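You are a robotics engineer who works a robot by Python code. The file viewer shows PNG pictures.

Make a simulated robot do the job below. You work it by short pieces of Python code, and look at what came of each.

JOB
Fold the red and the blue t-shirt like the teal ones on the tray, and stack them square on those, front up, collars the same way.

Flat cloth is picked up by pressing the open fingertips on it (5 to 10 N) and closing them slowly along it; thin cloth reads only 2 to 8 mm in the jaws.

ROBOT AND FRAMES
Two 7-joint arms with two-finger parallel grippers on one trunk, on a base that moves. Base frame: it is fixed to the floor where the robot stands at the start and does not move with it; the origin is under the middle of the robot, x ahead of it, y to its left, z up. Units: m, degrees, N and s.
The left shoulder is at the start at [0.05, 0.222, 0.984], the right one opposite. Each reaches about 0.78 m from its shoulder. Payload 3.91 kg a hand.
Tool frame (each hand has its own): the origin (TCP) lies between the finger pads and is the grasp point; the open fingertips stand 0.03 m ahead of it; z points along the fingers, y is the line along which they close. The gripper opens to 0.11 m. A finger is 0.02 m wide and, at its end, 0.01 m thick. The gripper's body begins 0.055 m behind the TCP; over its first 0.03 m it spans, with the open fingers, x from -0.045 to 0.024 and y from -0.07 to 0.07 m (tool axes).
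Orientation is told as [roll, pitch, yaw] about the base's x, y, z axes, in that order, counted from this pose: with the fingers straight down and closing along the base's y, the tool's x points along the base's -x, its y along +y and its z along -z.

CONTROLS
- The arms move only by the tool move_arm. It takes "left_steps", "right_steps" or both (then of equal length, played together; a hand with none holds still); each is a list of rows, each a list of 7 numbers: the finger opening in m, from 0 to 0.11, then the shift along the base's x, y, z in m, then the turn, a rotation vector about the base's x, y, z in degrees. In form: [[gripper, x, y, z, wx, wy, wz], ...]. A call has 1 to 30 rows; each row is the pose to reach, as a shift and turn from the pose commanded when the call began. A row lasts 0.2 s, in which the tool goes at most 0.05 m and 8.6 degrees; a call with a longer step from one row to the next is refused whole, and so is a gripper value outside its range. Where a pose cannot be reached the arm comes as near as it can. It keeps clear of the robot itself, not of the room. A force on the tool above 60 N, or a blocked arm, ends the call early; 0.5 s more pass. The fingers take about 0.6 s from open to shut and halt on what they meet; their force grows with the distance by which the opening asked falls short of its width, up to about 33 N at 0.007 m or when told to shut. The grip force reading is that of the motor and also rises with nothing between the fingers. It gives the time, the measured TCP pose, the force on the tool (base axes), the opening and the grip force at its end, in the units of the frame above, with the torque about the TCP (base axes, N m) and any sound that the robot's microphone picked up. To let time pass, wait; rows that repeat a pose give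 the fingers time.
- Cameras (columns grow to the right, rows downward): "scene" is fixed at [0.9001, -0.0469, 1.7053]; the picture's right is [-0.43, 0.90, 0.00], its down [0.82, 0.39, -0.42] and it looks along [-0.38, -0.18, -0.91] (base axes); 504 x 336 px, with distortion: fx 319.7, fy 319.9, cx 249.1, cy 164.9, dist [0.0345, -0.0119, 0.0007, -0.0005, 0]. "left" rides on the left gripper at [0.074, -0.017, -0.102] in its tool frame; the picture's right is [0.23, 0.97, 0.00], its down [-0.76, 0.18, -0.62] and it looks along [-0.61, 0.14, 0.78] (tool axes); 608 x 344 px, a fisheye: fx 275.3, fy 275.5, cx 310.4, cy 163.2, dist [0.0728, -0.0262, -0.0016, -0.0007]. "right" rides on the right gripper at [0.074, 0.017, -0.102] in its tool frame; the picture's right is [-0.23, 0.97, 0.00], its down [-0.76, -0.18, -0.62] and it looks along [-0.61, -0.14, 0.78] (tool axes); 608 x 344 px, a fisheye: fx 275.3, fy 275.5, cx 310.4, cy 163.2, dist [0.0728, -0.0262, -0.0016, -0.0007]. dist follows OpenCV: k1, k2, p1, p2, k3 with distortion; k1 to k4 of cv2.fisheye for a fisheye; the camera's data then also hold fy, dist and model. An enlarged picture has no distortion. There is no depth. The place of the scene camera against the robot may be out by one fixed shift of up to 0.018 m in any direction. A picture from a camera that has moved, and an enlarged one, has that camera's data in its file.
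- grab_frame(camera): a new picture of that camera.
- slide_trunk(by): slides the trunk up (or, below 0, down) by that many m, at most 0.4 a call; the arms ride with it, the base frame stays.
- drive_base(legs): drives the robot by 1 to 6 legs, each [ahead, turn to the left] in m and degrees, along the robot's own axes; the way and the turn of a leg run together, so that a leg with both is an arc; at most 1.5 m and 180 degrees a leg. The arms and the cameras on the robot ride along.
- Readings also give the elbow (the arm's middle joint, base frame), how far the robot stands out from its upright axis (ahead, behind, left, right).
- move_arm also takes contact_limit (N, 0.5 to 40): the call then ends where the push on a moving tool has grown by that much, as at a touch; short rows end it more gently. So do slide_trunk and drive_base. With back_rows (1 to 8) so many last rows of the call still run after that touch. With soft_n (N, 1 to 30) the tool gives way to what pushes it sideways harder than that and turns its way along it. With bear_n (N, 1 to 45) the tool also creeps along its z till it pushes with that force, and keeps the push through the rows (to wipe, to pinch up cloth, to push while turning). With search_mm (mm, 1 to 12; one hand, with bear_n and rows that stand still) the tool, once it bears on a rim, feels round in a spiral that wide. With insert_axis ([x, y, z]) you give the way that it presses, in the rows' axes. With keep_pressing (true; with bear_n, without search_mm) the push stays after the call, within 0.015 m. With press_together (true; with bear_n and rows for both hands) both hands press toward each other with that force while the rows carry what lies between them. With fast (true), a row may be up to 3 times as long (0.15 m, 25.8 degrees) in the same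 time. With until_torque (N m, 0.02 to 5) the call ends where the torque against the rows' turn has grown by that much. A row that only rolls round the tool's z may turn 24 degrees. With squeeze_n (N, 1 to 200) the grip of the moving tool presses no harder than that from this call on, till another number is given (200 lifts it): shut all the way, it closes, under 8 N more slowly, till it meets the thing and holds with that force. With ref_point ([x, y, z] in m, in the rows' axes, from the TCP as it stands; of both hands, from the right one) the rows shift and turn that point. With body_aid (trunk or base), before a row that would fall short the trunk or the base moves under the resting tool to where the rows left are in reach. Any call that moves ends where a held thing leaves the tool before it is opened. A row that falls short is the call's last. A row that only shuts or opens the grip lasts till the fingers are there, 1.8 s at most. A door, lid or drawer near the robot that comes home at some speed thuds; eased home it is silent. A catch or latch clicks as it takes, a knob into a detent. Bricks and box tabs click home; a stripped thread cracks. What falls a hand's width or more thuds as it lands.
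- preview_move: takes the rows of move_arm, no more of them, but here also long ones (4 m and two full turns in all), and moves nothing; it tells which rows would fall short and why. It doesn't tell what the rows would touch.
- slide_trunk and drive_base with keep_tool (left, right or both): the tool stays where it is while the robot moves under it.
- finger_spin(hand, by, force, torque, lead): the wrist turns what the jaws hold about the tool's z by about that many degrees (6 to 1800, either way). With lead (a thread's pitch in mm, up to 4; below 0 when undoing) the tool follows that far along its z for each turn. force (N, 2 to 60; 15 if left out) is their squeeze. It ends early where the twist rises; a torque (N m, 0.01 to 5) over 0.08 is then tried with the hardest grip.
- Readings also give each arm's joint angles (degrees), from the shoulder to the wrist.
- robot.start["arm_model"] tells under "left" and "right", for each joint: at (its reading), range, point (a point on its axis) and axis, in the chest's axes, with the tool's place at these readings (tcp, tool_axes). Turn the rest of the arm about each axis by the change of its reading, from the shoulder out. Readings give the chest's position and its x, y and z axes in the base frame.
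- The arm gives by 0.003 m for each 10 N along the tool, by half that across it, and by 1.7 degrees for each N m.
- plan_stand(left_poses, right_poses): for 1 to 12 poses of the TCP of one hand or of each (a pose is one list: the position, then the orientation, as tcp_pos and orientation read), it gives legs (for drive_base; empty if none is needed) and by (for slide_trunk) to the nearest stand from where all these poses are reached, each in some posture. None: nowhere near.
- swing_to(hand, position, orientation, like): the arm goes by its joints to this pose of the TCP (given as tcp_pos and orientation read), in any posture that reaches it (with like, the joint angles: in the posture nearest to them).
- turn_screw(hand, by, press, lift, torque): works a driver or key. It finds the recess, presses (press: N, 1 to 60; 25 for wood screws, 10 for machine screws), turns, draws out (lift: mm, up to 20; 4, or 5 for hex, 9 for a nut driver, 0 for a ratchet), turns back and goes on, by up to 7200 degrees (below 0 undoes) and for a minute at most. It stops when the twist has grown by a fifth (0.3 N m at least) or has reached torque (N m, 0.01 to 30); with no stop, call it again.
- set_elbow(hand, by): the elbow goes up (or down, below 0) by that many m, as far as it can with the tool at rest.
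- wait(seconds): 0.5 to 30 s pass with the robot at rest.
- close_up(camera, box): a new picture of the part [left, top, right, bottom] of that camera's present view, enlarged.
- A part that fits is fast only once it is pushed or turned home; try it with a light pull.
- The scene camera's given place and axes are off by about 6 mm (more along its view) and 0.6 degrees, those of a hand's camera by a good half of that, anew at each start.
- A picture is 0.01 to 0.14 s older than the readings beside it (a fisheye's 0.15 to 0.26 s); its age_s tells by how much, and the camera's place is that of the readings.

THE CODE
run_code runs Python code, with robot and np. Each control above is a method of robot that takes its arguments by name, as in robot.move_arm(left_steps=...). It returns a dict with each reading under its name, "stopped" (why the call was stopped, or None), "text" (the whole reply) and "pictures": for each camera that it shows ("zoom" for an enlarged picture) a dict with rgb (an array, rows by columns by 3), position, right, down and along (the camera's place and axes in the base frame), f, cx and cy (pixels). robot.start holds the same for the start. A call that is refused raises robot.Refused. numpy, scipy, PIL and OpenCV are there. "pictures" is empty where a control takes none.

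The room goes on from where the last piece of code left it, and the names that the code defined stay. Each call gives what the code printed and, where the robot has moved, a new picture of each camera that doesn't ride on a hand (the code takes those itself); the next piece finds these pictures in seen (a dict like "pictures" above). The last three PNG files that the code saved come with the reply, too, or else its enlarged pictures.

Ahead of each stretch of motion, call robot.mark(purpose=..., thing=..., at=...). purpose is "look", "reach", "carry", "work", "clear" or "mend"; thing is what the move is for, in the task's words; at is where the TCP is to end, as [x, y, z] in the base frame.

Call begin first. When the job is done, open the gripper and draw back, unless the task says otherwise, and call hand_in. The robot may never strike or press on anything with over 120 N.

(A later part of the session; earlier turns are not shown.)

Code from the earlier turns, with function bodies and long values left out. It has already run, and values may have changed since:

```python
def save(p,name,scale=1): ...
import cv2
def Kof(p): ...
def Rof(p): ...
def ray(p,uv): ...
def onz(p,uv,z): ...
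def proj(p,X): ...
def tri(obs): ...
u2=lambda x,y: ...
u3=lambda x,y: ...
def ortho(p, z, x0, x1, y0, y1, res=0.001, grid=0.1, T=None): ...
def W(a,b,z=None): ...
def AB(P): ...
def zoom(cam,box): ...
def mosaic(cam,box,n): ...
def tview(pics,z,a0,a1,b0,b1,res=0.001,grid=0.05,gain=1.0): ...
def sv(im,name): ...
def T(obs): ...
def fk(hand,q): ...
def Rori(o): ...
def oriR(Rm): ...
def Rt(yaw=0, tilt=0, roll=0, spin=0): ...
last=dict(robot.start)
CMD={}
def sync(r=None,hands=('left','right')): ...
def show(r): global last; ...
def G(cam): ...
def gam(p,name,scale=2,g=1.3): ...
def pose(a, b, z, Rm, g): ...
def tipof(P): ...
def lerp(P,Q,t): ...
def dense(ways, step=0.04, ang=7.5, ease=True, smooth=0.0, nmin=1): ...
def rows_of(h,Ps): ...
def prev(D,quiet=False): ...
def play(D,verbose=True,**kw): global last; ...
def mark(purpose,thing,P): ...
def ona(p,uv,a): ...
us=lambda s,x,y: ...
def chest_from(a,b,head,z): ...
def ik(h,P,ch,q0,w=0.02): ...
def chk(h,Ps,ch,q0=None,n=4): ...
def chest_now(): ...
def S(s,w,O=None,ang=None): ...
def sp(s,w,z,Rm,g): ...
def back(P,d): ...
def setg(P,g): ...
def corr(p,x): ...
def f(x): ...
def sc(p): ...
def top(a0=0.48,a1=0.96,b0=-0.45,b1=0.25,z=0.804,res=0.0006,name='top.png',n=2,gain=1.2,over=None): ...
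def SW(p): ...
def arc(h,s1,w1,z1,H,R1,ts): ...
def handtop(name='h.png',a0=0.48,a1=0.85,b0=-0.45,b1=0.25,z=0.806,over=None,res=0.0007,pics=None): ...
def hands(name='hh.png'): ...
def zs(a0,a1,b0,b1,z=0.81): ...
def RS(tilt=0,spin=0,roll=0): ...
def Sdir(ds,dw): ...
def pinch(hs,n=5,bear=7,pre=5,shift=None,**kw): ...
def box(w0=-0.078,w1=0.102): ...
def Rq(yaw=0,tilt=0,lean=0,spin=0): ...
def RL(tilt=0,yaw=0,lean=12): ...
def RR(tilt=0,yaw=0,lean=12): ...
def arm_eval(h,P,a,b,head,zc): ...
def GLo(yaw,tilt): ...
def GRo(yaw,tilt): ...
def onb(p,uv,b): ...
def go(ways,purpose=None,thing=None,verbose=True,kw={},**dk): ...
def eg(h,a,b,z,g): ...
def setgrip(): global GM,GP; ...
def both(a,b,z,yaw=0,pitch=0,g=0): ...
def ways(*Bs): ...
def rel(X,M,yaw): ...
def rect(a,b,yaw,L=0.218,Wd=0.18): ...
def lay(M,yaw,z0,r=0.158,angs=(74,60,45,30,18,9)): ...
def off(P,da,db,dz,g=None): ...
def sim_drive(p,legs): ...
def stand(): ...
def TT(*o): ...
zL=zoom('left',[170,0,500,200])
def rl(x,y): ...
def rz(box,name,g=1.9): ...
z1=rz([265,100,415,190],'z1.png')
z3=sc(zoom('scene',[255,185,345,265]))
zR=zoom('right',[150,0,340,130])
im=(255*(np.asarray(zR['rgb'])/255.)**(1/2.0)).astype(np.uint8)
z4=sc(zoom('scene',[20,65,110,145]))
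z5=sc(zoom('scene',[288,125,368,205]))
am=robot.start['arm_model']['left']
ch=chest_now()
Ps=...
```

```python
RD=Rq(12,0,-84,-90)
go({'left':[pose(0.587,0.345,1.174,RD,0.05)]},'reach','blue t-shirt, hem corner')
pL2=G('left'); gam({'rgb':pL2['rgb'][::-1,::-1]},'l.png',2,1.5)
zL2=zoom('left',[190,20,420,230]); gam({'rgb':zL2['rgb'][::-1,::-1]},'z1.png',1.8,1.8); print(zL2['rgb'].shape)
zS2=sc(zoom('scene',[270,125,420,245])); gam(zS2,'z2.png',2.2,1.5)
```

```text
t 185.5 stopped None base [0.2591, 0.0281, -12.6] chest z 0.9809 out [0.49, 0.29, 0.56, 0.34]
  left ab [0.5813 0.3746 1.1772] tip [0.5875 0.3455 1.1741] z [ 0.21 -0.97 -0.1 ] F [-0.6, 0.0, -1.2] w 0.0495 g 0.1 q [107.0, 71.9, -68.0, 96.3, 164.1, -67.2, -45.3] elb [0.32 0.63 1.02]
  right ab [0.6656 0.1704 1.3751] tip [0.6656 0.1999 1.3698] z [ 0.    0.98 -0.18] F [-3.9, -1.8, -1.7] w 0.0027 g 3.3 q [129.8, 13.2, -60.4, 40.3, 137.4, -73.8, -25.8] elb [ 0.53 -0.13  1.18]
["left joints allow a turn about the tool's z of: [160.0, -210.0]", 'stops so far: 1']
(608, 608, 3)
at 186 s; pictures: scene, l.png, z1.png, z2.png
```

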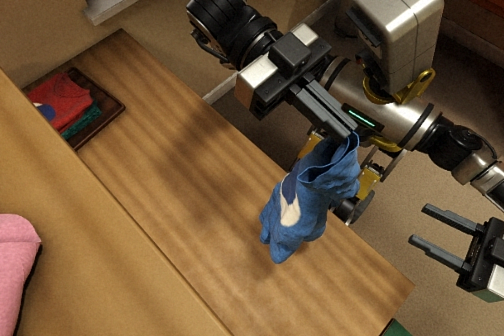

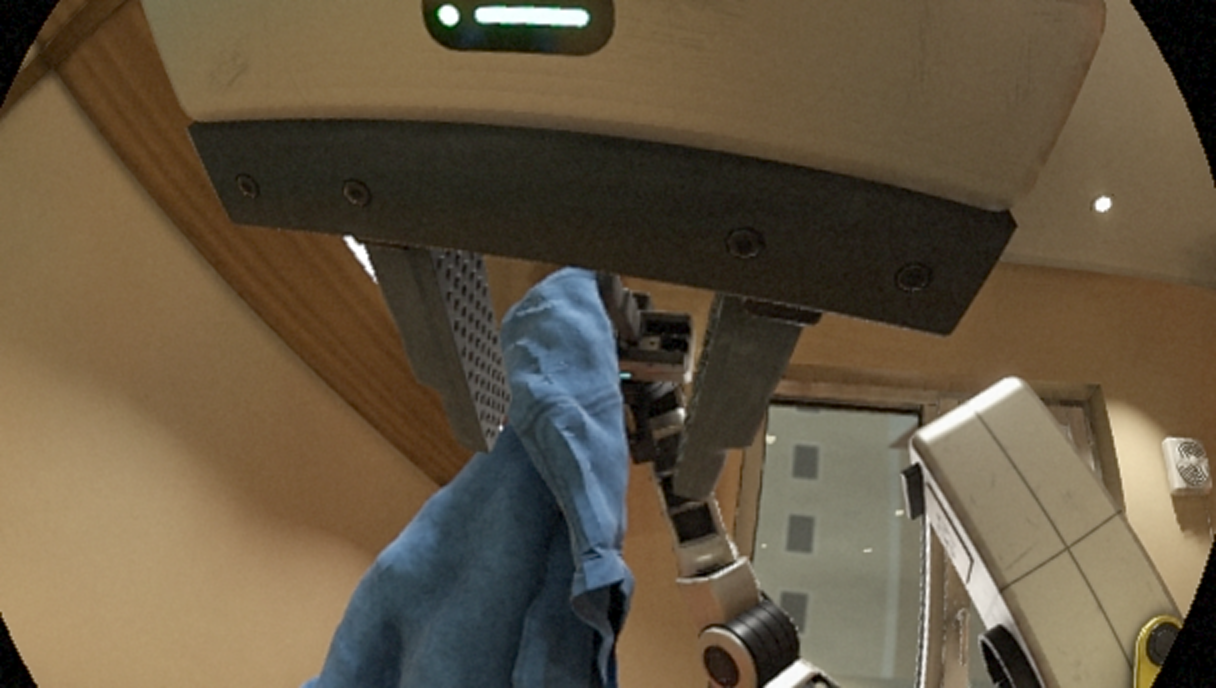

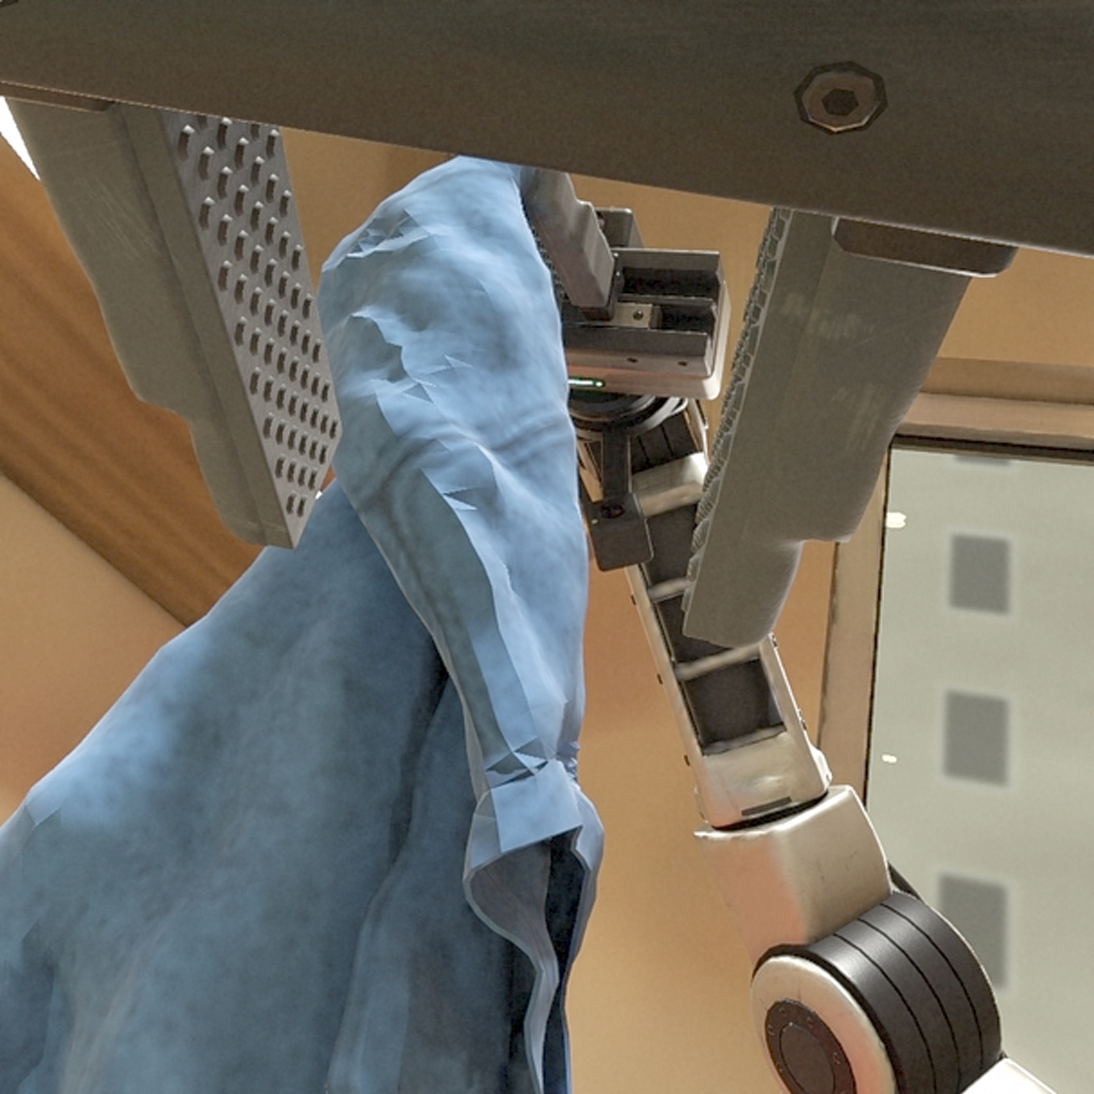

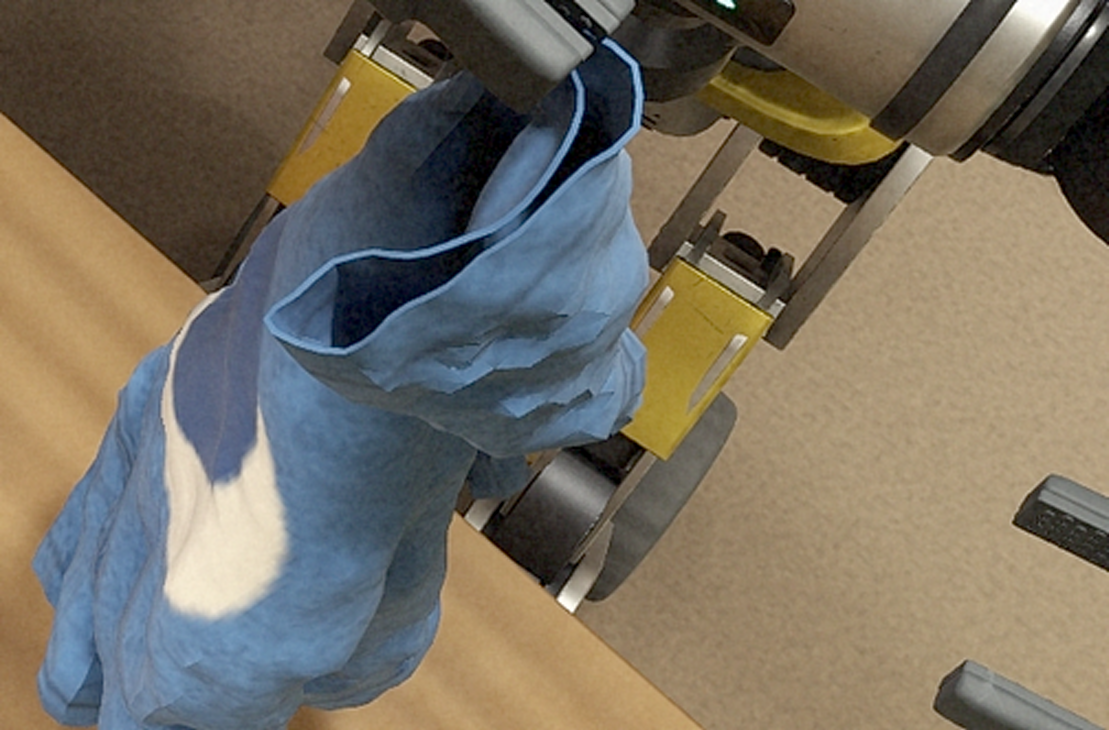

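```python
def fl(x,y,n=1094): return (n-1-x,n-1-y)
print('D',TT((zL2,1.8,fl(580,825)),(z1,2,rl(800,575))),TT((zL2,1.8,fl(580,825)),(zS2,2.2,(628,420))))
for b in (0.18,0.21,0.24): print(onb(zL2,us(1.8,*fl(368,505)),b), onb(zL,us(2,*rl(750,420)),b))
z6=zoom('left',[250,0,370,80]); gam({'rgb':z6['rgb'][::-1,::-1]},'z1.png',1.8,2.0); print(z6['rgb'].shape)
```

```text
D (array([0.597, 0.23 , 1.163]), [0.0015, 0.0015]) (array([0.597, 0.245, 1.157]), [0.0035, 0.0035])
[0.693 0.18  1.25 ] [0.676 0.18  1.255]
[0.678 0.21  1.237] [0.673 0.21  1.243]
[0.662 0.24  1.223] [0.67  0.24  1.231]
(608, 608, 3)
at 186 s; pictures: z1.png
```

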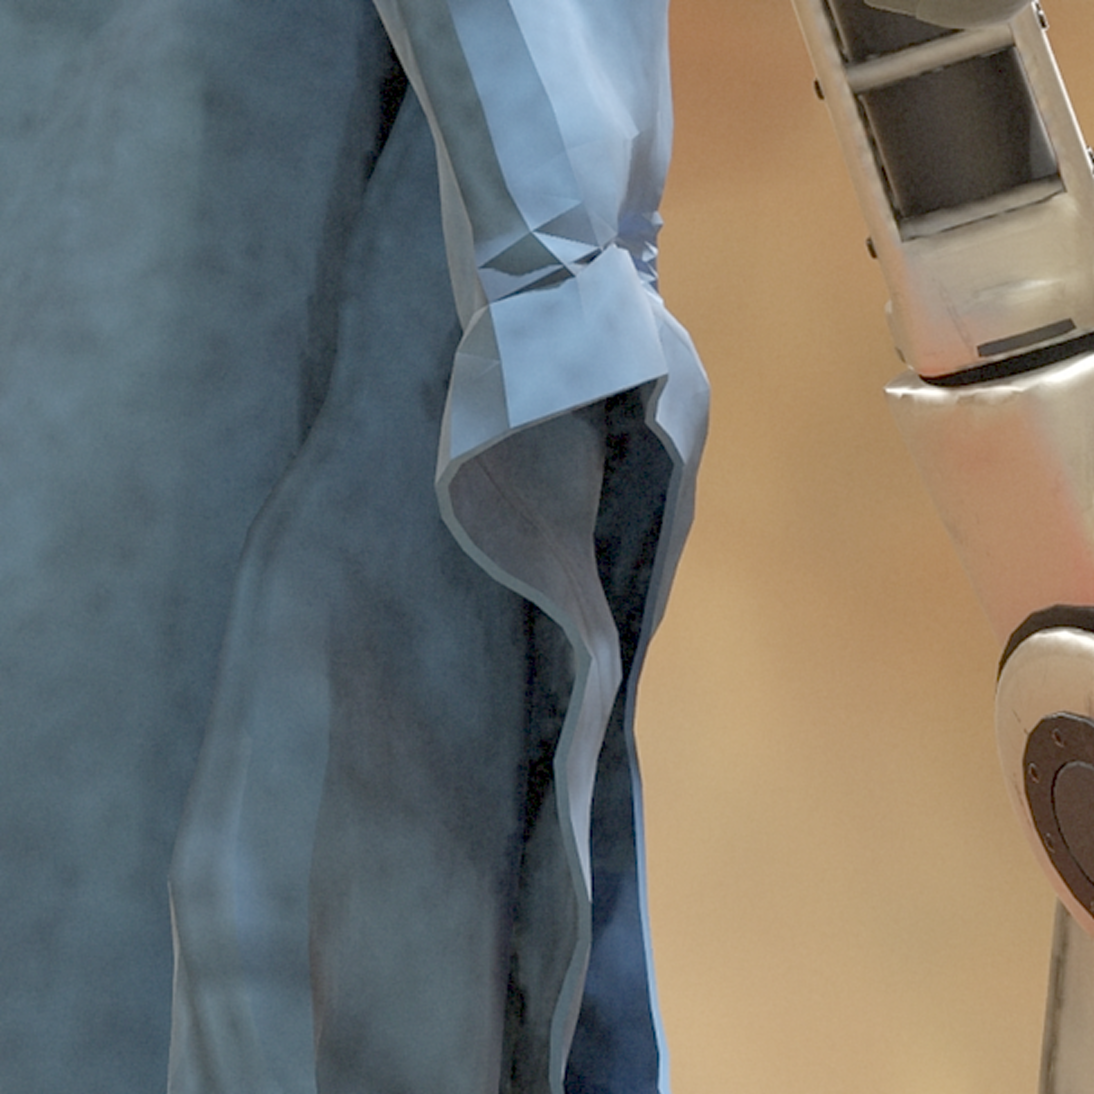

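```python
RH=Rq(22,0,-84,-90)
go({'left':[pose(0.588,0.315,1.108,RH,0.04)]},'reach','blue t-shirt, hem corner')
pL3=G('left'); gam({'rgb':pL3['rgb'][::-1,::-1]},'l.png',2,1.5)
zL3=zoom('left',[215,0,405,190]); gam({'rgb':zL3['rgb'][::-1,::-1]},'z1.png',1.8,2.1); print(zL3['rgb'].shape)
zS3=sc(zoom('scene',[290,150,420,260])); gam(zS3,'z2.png',2.2,1.6)
```

```text
t 186.7 stopped None base [0.2591, 0.0281, -12.6] chest z 0.9809 out [0.49, 0.29, 0.58, 0.34]
  left ab [0.5776 0.343  1.1111] tip [0.5888 0.3153 1.108 ] z [ 0.37 -0.92 -0.1 ] F [-1.2, -1.5, -0.3] w 0.0406 g 0.1 q [100.1, 81.5, -69.7, 116.3, 158.7, -47.5, -45.7] elb [0.28 0.64 1.  ]
  right ab [0.6654 0.1705 1.375 ] tip [0.6654 0.2001 1.3697] z [ 0.    0.98 -0.18] F [-3.8, -2.0, -1.9] w 0.0027 g 3.8 q [129.8, 13.2, -60.4, 40.3, 137.4, -73.8, -25.8] elb [ 0.53 -0.13  1.18]
["left joints allow a turn about the tool's z of: [130.0, -220.0]", 'stops so far: 1']
(608, 608, 3)
at 187 s; pictures: scene, l.png, z1.png, z2.png
```

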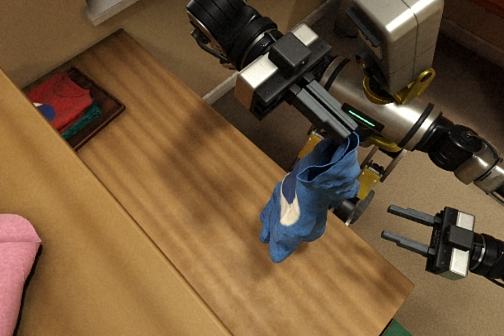

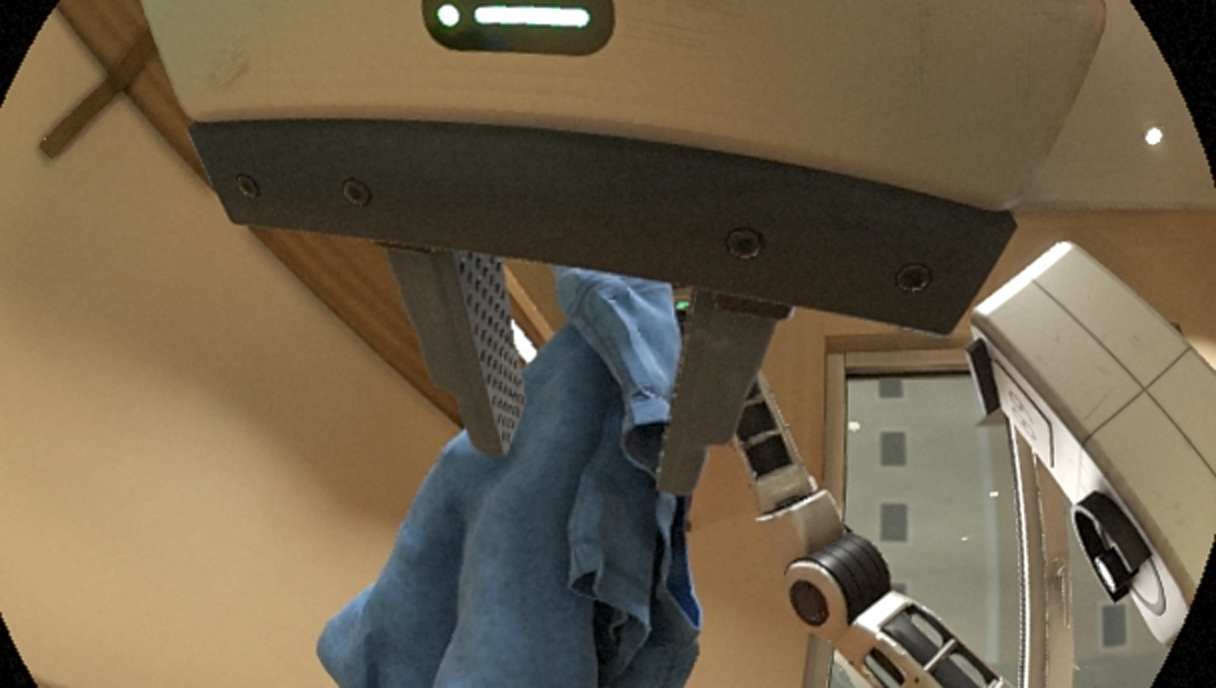

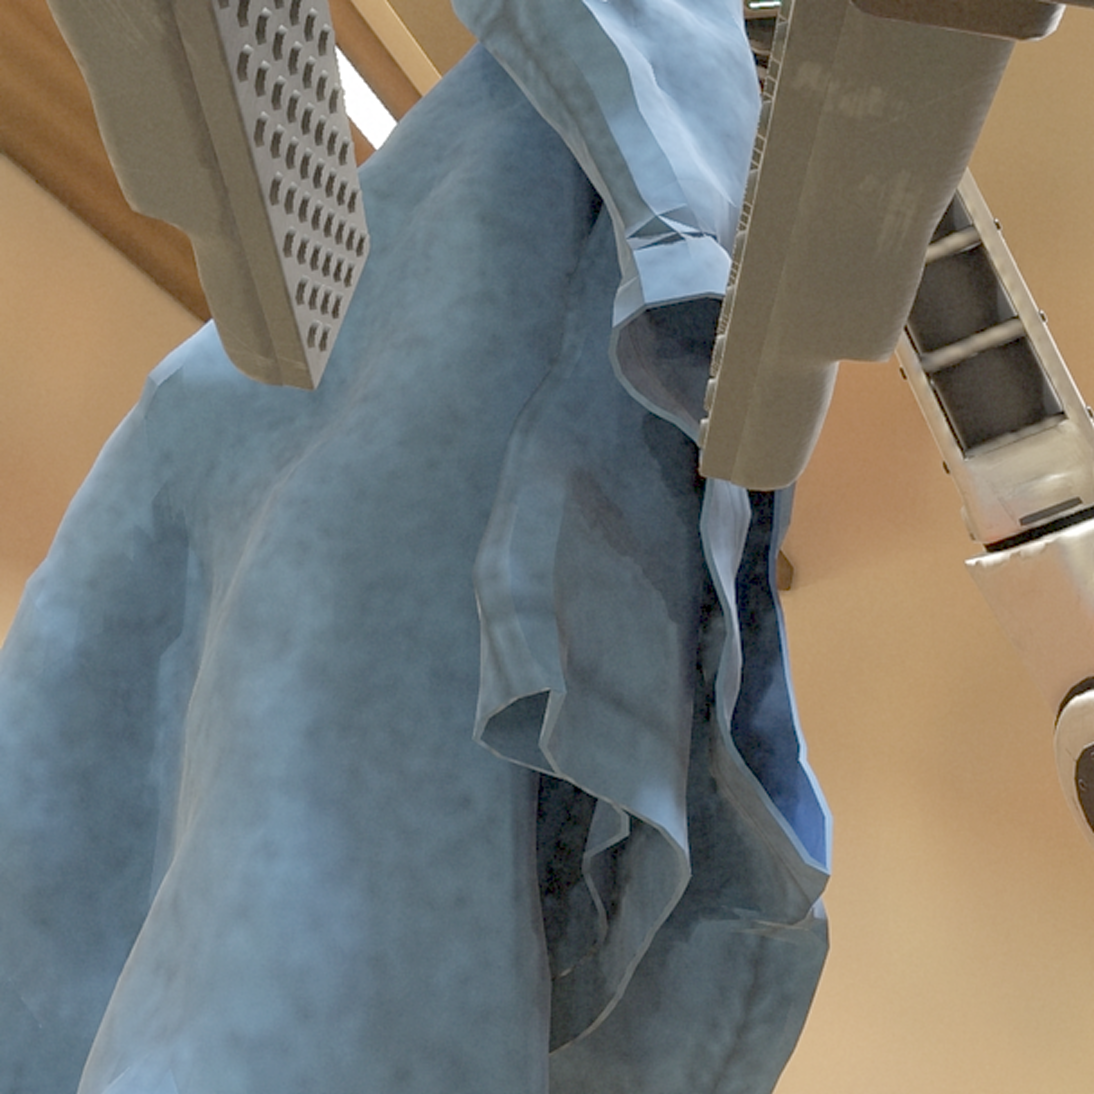

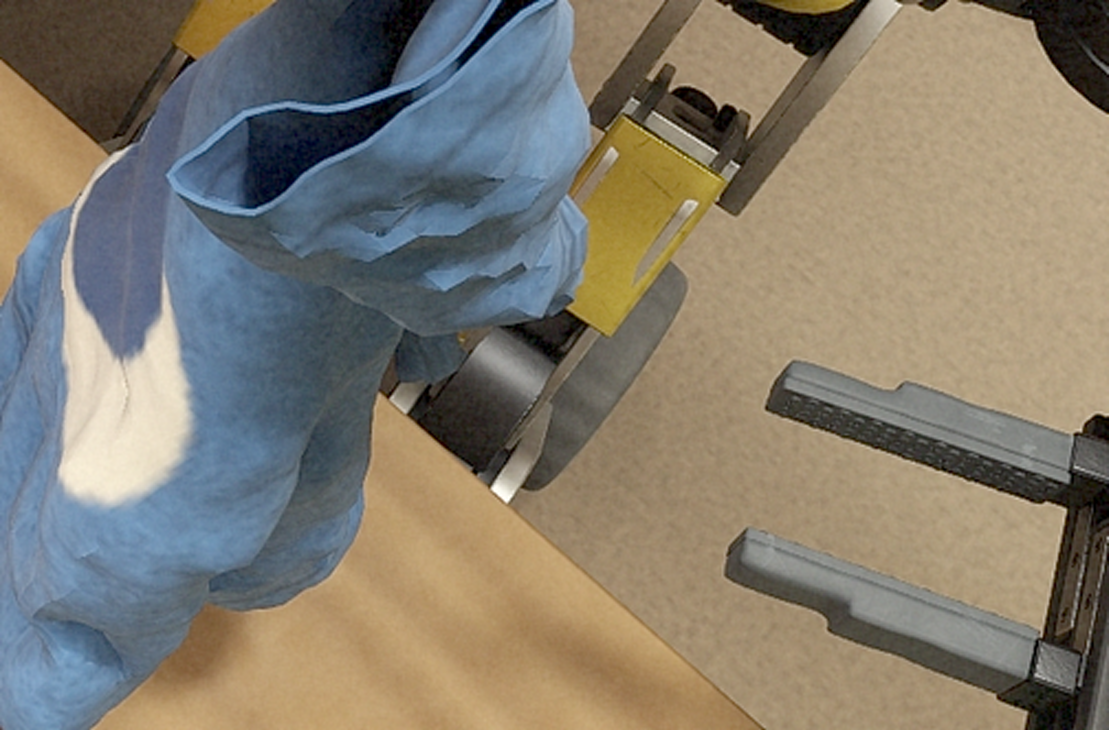

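```python
for n,u3,u1 in [('rim far',(476,738),(485,990)),('rim near',(560,690),(597,972)),('notch',(543,748),(557,1005)),('join',(622,808),(590,1040)),('fold',(688,872),(643,1063)),('G',(828,872),(744,1062))]:
    print(n,TT((zL3,1.8,fl(*u3)),(z1,2,rl(*u1))))
print(TT((zL3,1.8,fl(476,738)),(zS3,2.2,(396,378))),TT((zL3,1.8,fl(560,690)),(zS3,2.2,(465,355))))
# fingertips check in scene
C=CMD['left']; 
for sg in (1,-1):
    X=C[0]+0.03*C[1][:,2]+sg*0.025*C[1][:,1]-0.01*C[1][:,0]; print(AB(X).round(3),(proj(zS3,X)*2.2).round())
```

```text
rim far (array([0.631, 0.227, 1.084]), [0.0006, 0.0006])
rim near (array([0.614, 0.235, 1.092]), [0.0006, 0.0006])
notch (array([0.619, 0.227, 1.084]), [0.0007, 0.0007])
join (array([0.611, 0.211, 1.08 ]), [0.0001, 0.0001])
fold (array([0.601, 0.202, 1.076]), [0.0022, 0.0022])
G (array([0.582, 0.191, 1.08 ]), [0.0015, 0.0015])
(array([0.627, 0.227, 1.085]), [0.0035, 0.0035]) (array([0.61 , 0.237, 1.092]), [0.0035, 0.0035])
[0.612 0.323 1.118] [[730. 555.]]
[0.565 0.305 1.118] [[772. 392.]]
at 187 s; pictures: none, as the robot has not moved
```

```python
RH=Rq(4,0,-84,-90)
go({'left':[pose(0.615,0.268,1.102,RH,0.037),pose(0.619,0.211,1.098,RH,0.037)]},'reach','blue t-shirt, hem corner',step=0.02,smooth=0.6)
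zL4=zoom('left',[215,30,405,220]); gam({'rgb':zL4['rgb'][::-1,::-1]},'z1.png',1.8,2.1)
zS4=sc(zoom('scene',[290,150,420,260])); gam(zS4,'z2.png',2.2,1.6)
```

```text
t 188.6 stopped None base [0.2591, 0.0281, -12.6] chest z 0.9832 out [0.49, 0.29, 0.52, 0.35]
  left ab [0.6173 0.2406 1.1012] tip [0.6194 0.2109 1.098 ] z [ 0.07 -0.99 -0.11] F [-1.6, 0.7, -2.1] w 0.0374 g 0.1 q [81.7, 52.6, -51.6, 105.7, 146.6, -54.0, -42.6] elb [0.42 0.59 0.97]
  right ab [0.6653 0.1705 1.3752] tip [0.6653 0.2    1.3699] z [-0.    0.98 -0.18] F [-5.4, -2.0, -1.8] w 0.0027 g 3.7 q [129.4, 13.7, -60.4, 41.5, 137.3, -73.3, -25.5] elb [ 0.53 -0.13  1.18]
["left joints allow a turn about the tool's z of: [150.0, -220.0]", 'stops so far: 1']
at 190 s; pictures: scene, z1.png, z2.png
```

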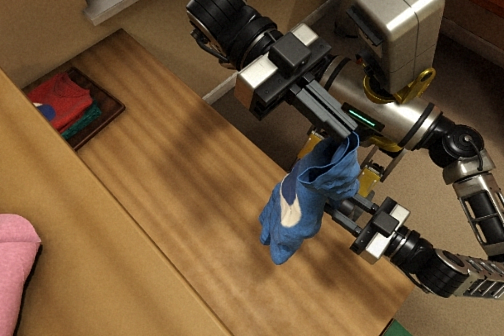

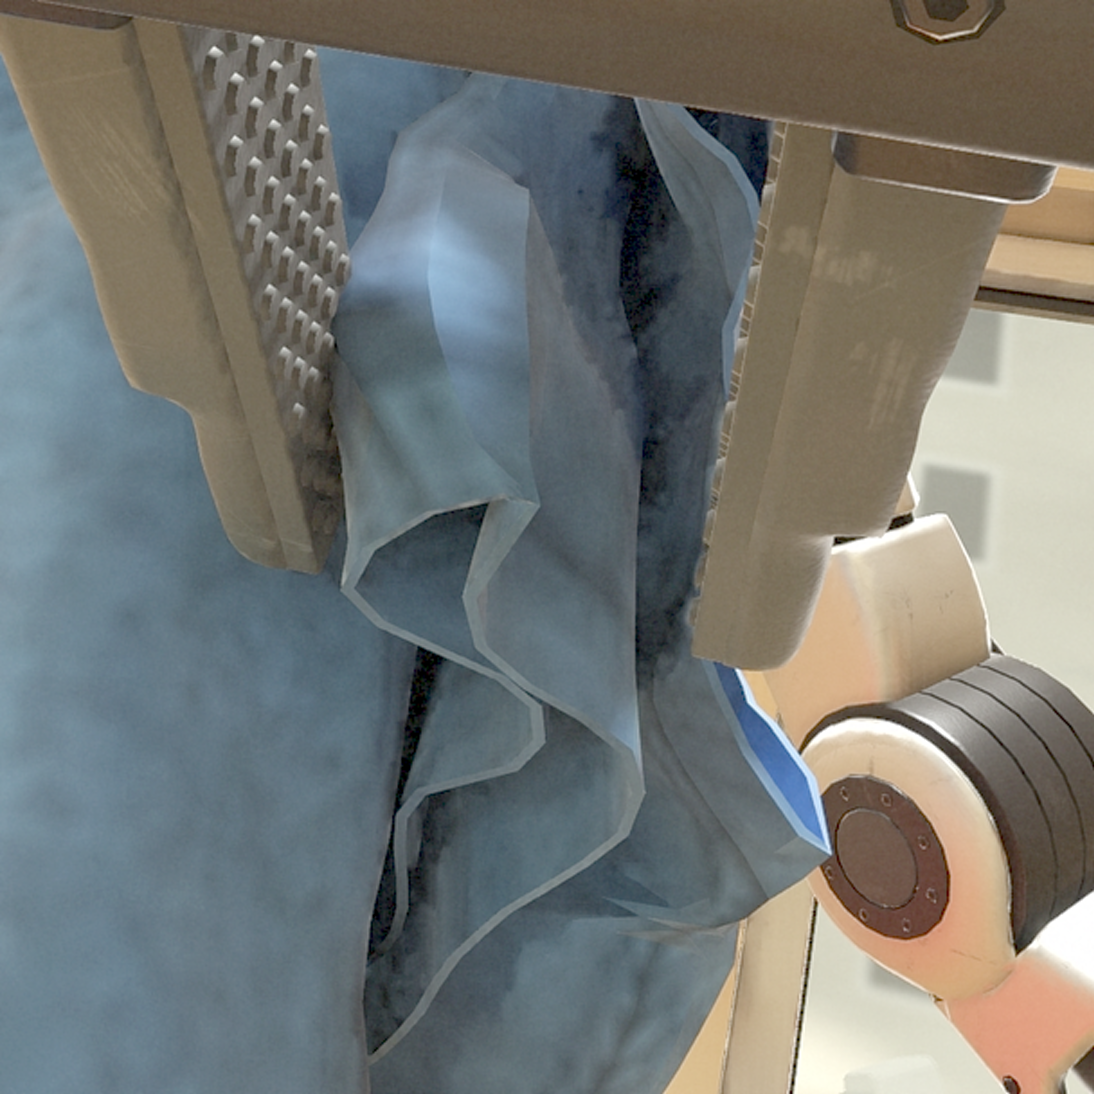

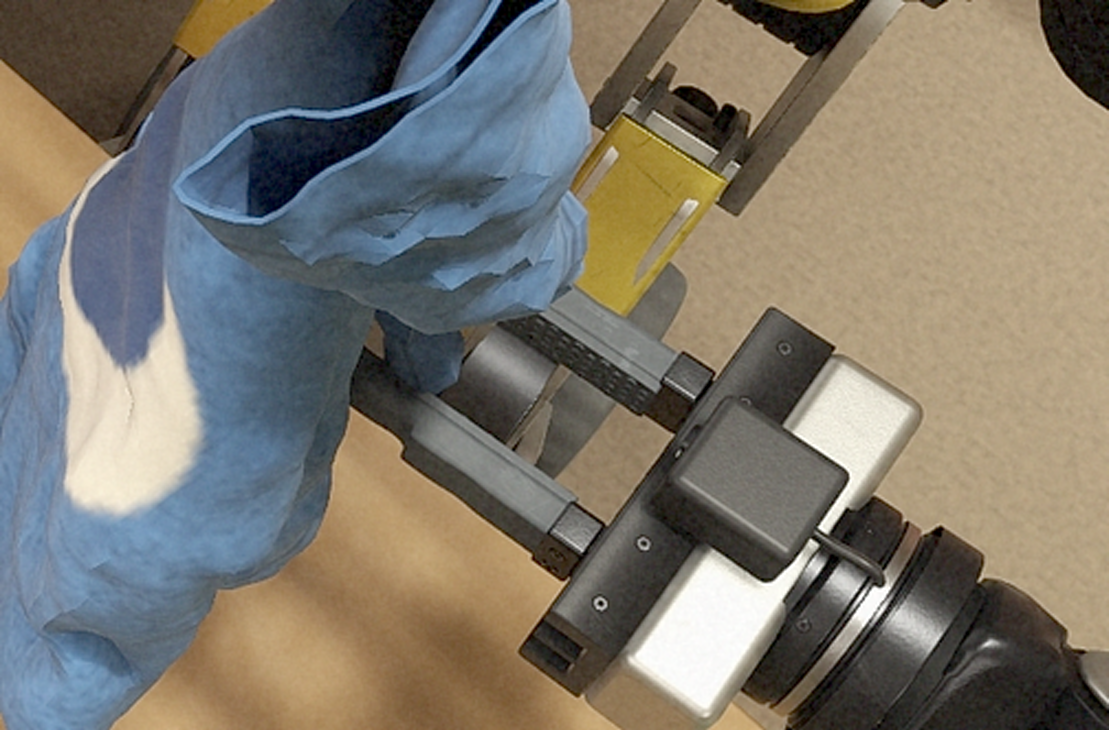

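```python
C=CMD['left']
mark('reach','blue t-shirt, hem corner',C)
r=play({'left':[setg(C,0.02),setg(C,0.0),setg(C,0.0)]})
WL=[pose(0.635,0.27,1.15,Rq(4,0,-82,-90),0),pose(0.63,0.305,1.24,Rq(2,0,-72,-90),0),pose(0.61,0.31,1.30,Rq(0,0,-64,-90),0)]
WR=[pose(0.65,0.15,1.37,Rq(0,0,78,90),0),pose(0.625,0.09,1.35,Rq(0,0,72,90),0),pose(0.61,0.05,1.32,Rq(0,0,66,90),0)]
print([round(float(np.linalg.norm(tipof(a)-tipof(b))),3) for a,b in zip(WL,WR)])
if 0.0015<r['left_width']<0.009:
    go({'left':WL,'right':WR},'work','blue t-shirt, spread it',step=0.025,smooth=1.0)
    pL,pR=hands(); zS=sc(zoom('scene',[190,60,470,300])); gam(zS,'z2.png',2.2,1.5)
```

```text
t 200.0 stopped None base [0.2591, 0.0281, -12.6] chest z 0.9832 out [0.49, 0.29, 0.52, 0.35]
  left ab [0.6174 0.2409 1.1011] tip [0.6195 0.2111 1.098 ] z [ 0.07 -0.99 -0.1 ] F [-1.6, 0.5, -2.1] w 0.0031 g 5.6 q [81.8, 52.7, -51.7, 105.7, 146.6, -54.0, -42.6] elb [0.42 0.59 0.97]
  right ab [0.6655 0.1705 1.375 ] tip [0.6656 0.2    1.3697] z [ 0.    0.98 -0.18] F [-5.3, -2.0, -1.7] w 0.0027 g 3.6 q [129.4, 13.8, -60.4, 41.5, 137.3, -73.3, -25.5] elb [ 0.53 -0.13  1.18]
["left joints allow a turn about the tool's z of: [150.0, -220.0]", 'stops so far: 1']
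[0.251, 0.242, 0.261]
t 202.7 stopped None base [0.2591, 0.0281, -12.6] chest z 0.9822 out [0.47, 0.29, 0.41, 0.45]
  left ab [0.6103 0.3368 1.3128] tip [0.6104 0.3098 1.2996] z [ 0.   -0.9  -0.44] F [0.6, -1.8, -1.9] w 0.0031 g 6.8 q [127.6, 26.7, -53.5, 35.2, 138.7, -112.6, -35.5] elb [0.45 0.48 1.16]
  right ab [0.6104 0.0231 1.3323] tip [0.6103 0.0505 1.32  ] z [-0.    0.91 -0.41] F [-2.9, -1.4, -1.9] w 0.0027 g 3.3 q [131.5, 36.2, -61.3, 60.2, 141.1, -91.6, -18.8] elb [ 0.51 -0.24  1.16]
["left joints allow a turn about the tool's z of: [140.0, -210.0]", "right joints allow a turn about the tool's z of: [200.0, -160.0]", 'stops so far: 1']
at 204 s; pictures: scene, hh.png, z2.png
```

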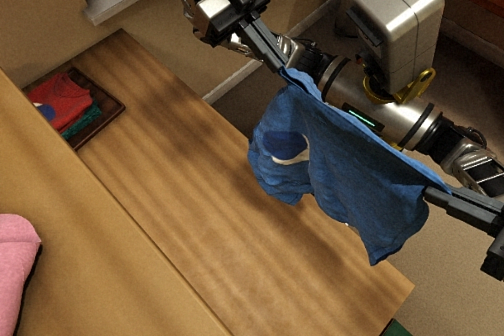

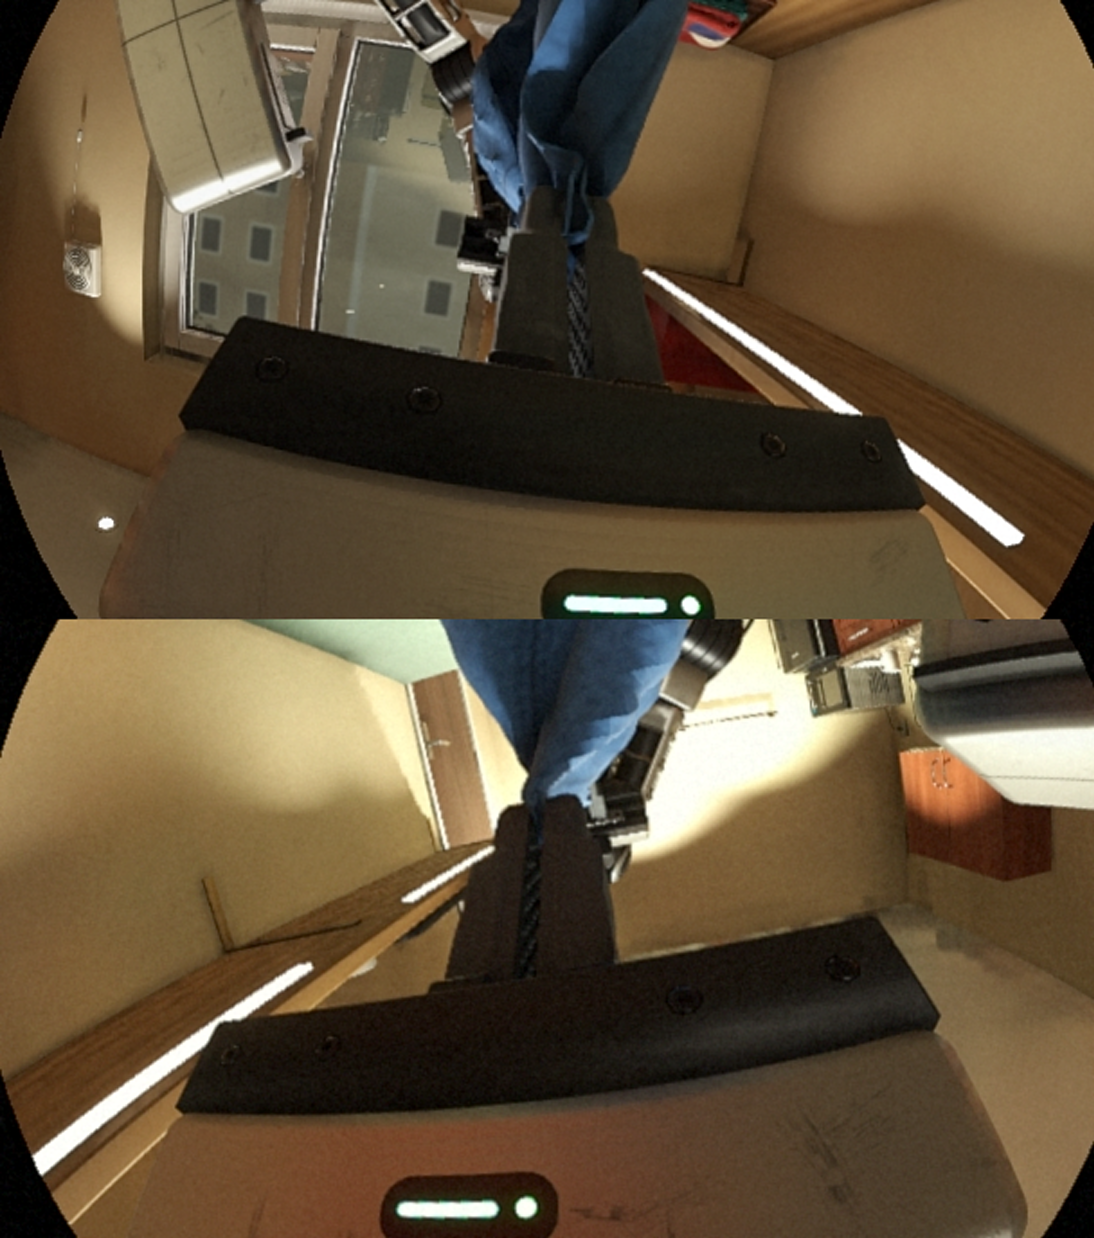

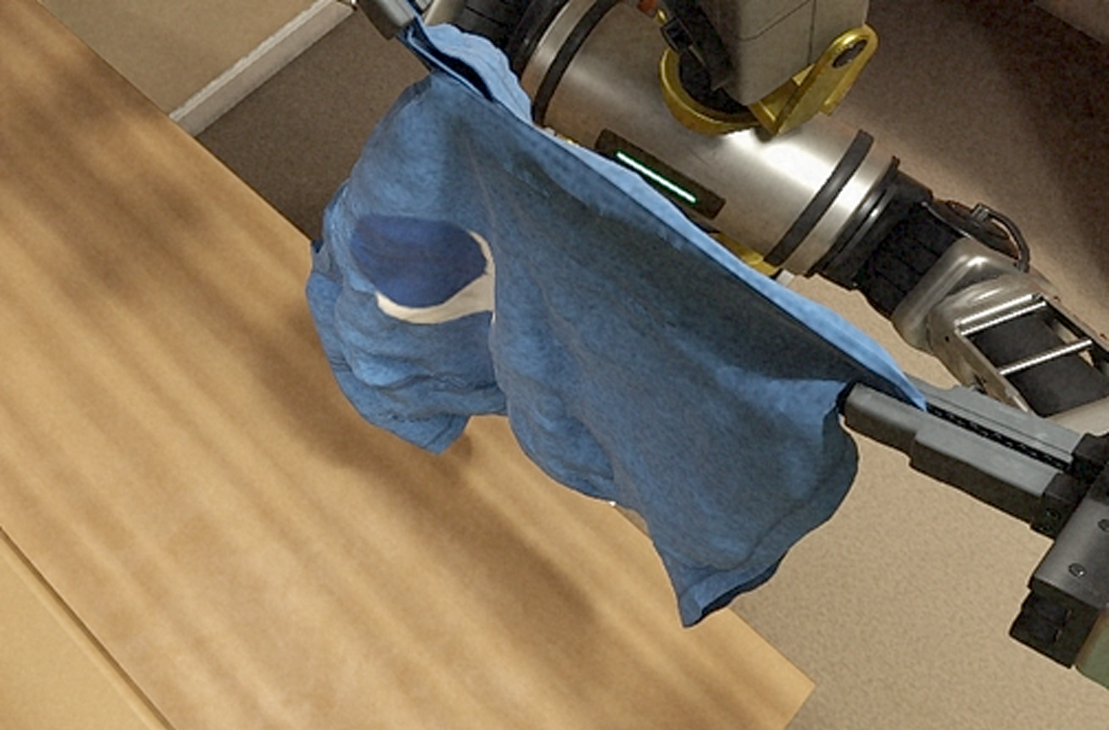

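```python
print('hem corner',[tuple(ona(zS,us(2.2,690,625),a)) for a in (0.62,0.65,0.68)],'low',[tuple(ona(zS,us(2.2,440,452),a)) for a in (0.62,0.65,0.68)])
WL=[pose(0.61,0.275,1.33,Rq(0,0,-72,-90),0),pose(0.605,0.22,1.35,Rq(0,0,-78,-90),0),pose(0.60,0.19,1.35,Rq(0,0,-80,-90),0)]
WR=[pose(0.61,0.04,1.26,Rq(0,0,72,90),0),pose(0.61,0.06,1.17,Rq(0,0,78,90),0),pose(0.61,0.10,1.115,Rq(0,0,82,90),0)]
print([round(float(np.linalg.norm(tipof(a)-tipof(b))),3) for a,b in zip(WL,WR)])
go({'left':WL,'right':WR},'work','blue t-shirt, let the shoulder hang out',step=0.025,smooth=1.0)
pR=G('right'); gam({'rgb':pR['rgb'][::-1,::-1]},'l.png',2,1.5); zS=sc(zoom('scene',[220,100,440,300])); gam(zS,'z2.png',2.2,1.5)
```

```text
hem corner [(np.float64(0.62), np.float64(0.37), np.float64(0.979)), (np.float64(0.65), np.float64(0.354), np.float64(1.067)), (np.float64(0.68), np.float64(0.339), np.float64(1.156))] low [(np.float64(0.62), np.float64(0.147), np.float64(0.874)), (np.float64(0.65), np.float64(0.159), np.float64(0.976)), (np.float64(0.68), np.float64(0.17), np.float64(1.077))]
[0.245, 0.241, 0.252]
t 209.6 stopped None base [0.2591, 0.0281, -12.6] chest z 0.9825 out [0.45, 0.29, 0.4, 0.55]
  left ab [0.6005 0.2197 1.3541] tip [0.6006 0.1902 1.3487] z [ 0.   -0.98 -0.18] F [-0.1, -0.8, -5.0] w 0.0031 g 5.9 q [120.7, 23.2, -46.4, 55.7, 140.1, -82.9, -23.6] elb [0.47 0.47 1.14]
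  right ab [0.6101 0.0708 1.12  ] tip [0.61   0.1006 1.1159] z [-0.    0.99 -0.14] F [-4.4, -2.2, 4.4] w 0.0027 g 4.0 q [92.0, 62.1, -58.0, 116.0, 143.6, -44.1, -31.5] elb [ 0.49 -0.34  1.  ]
["left joints allow a turn about the tool's z of: [150.0, -200.0]", "right joints allow a turn about the tool's z of: [220.0, -160.0]", 'stops so far: 1']
at 210 s; pictures: scene, l.png, z2.png
```

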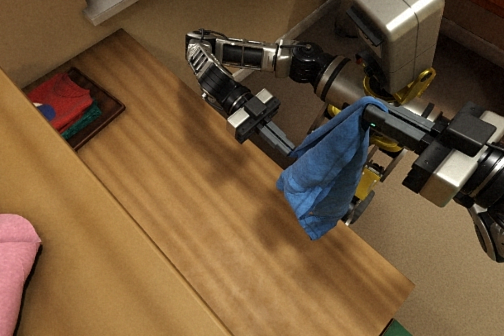

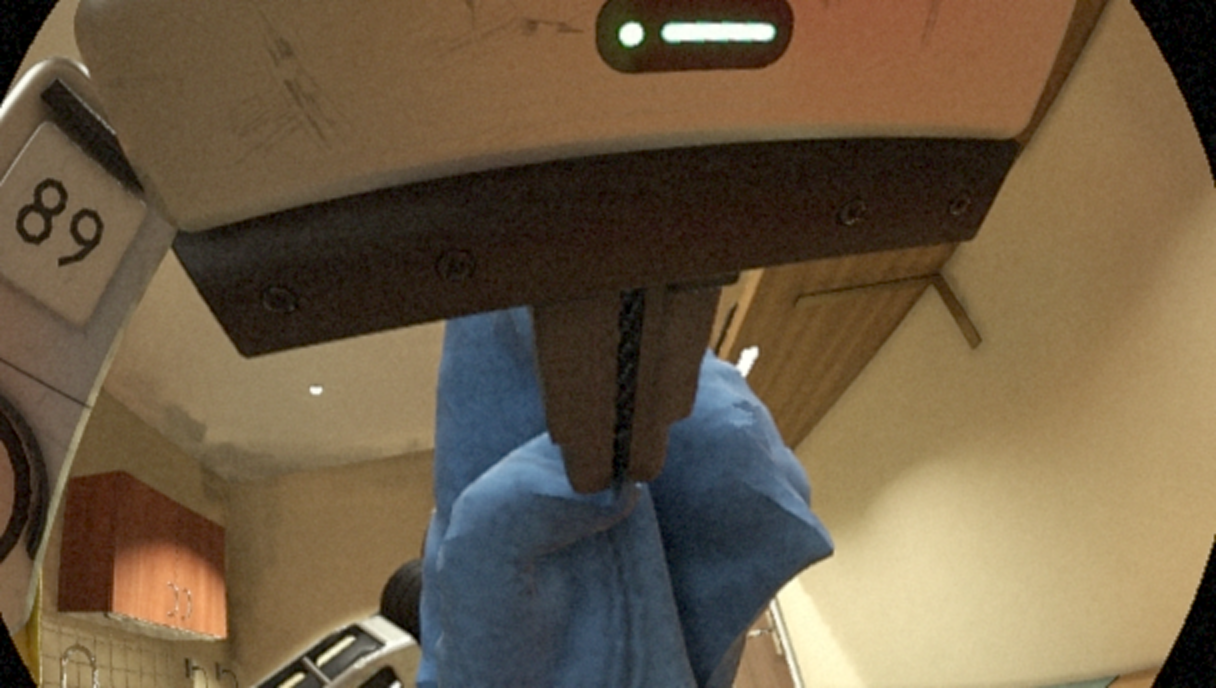

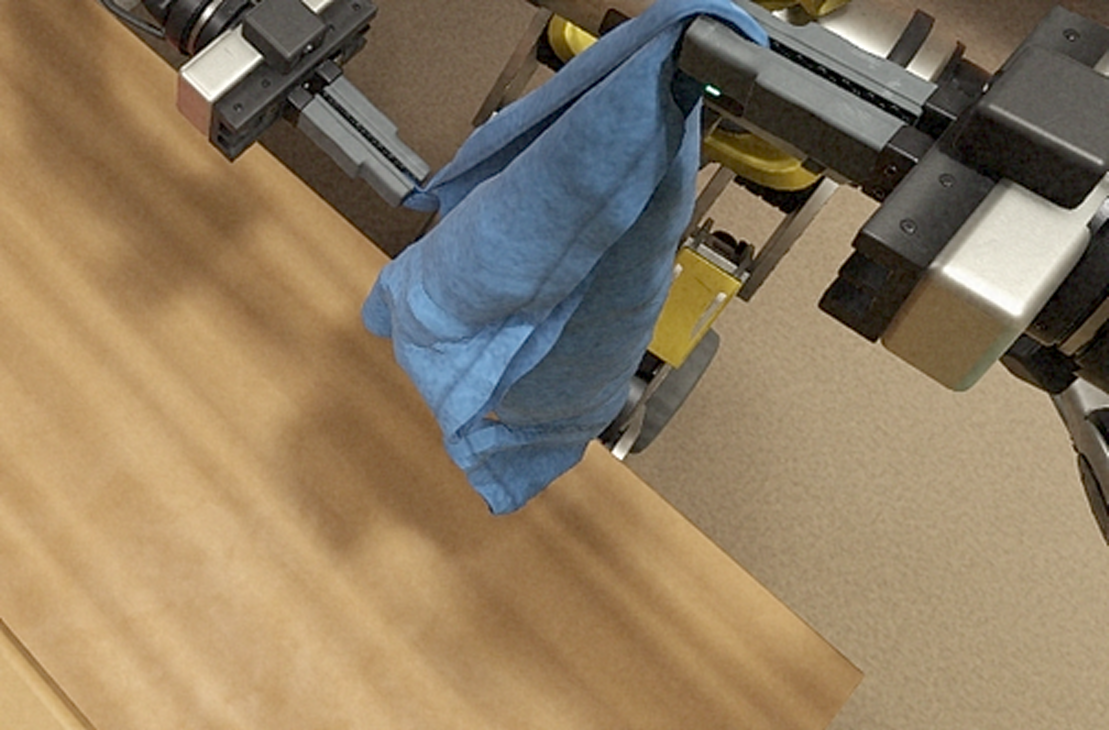

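```python
C=CMD['right']
mark('clear','blue t-shirt, cuff',pose(0.60,-0.01,1.035,Rq(0,0,84,90),0.05))
D=dense({'right':[off(C,0,-0.06,-0.005,0.04),pose(0.60,-0.01,1.035,Rq(0,0,84,90),0.05)]},step=0.03,smooth=0.8)
D['right']=[setg(C,0.025)]+[setg(P,max(P[2],0.035)) for P in D['right']]
print(prev(D,True)['text']); r=play(D)
pR1=G('right'); gam({'rgb':pR1['rgb'][::-1,::-1]},'l.png',2,1.5); zS=sc(zoom('scene',[220,100,440,300])); gam(zS,'z2.png',2.2,1.5)
zR1=zoom('right',[190,0,410,220]); gam({'rgb':zR1['rgb'][::-1,::-1]},'z1.png',1.8,1.9)
```

```text
every row is in reach
t 213.5 stopped None base [0.2591, 0.0281, -12.6] chest z 0.9829 out [0.45, 0.29, 0.4, 0.58]
  left ab [0.6001 0.2196 1.3555] tip [0.6002 0.19   1.3503] z [ 0.   -0.98 -0.17] F [0.3, -0.8, -1.5] w 0.0031 g 6.3 q [120.7, 23.2, -46.3, 55.7, 140.1, -82.7, -23.5] elb [0.47 0.47 1.14]
  right ab [ 0.5999 -0.0397  1.0382] tip [ 0.5999 -0.0099  1.0349] z [ 0.    0.99 -0.11] F [-4.3, -2.8, 0.8] w 0.0488 g 0.1 q [36.6, 84.6, -18.1, 119.9, 163.7, -54.8, -62.3] elb [ 0.38 -0.39  0.97]
["right joints allow a turn about the tool's z of: [230.0, -160.0]", 'stops so far: 1']
at 215 s; pictures: scene, l.png, z2.png, z1.png
```

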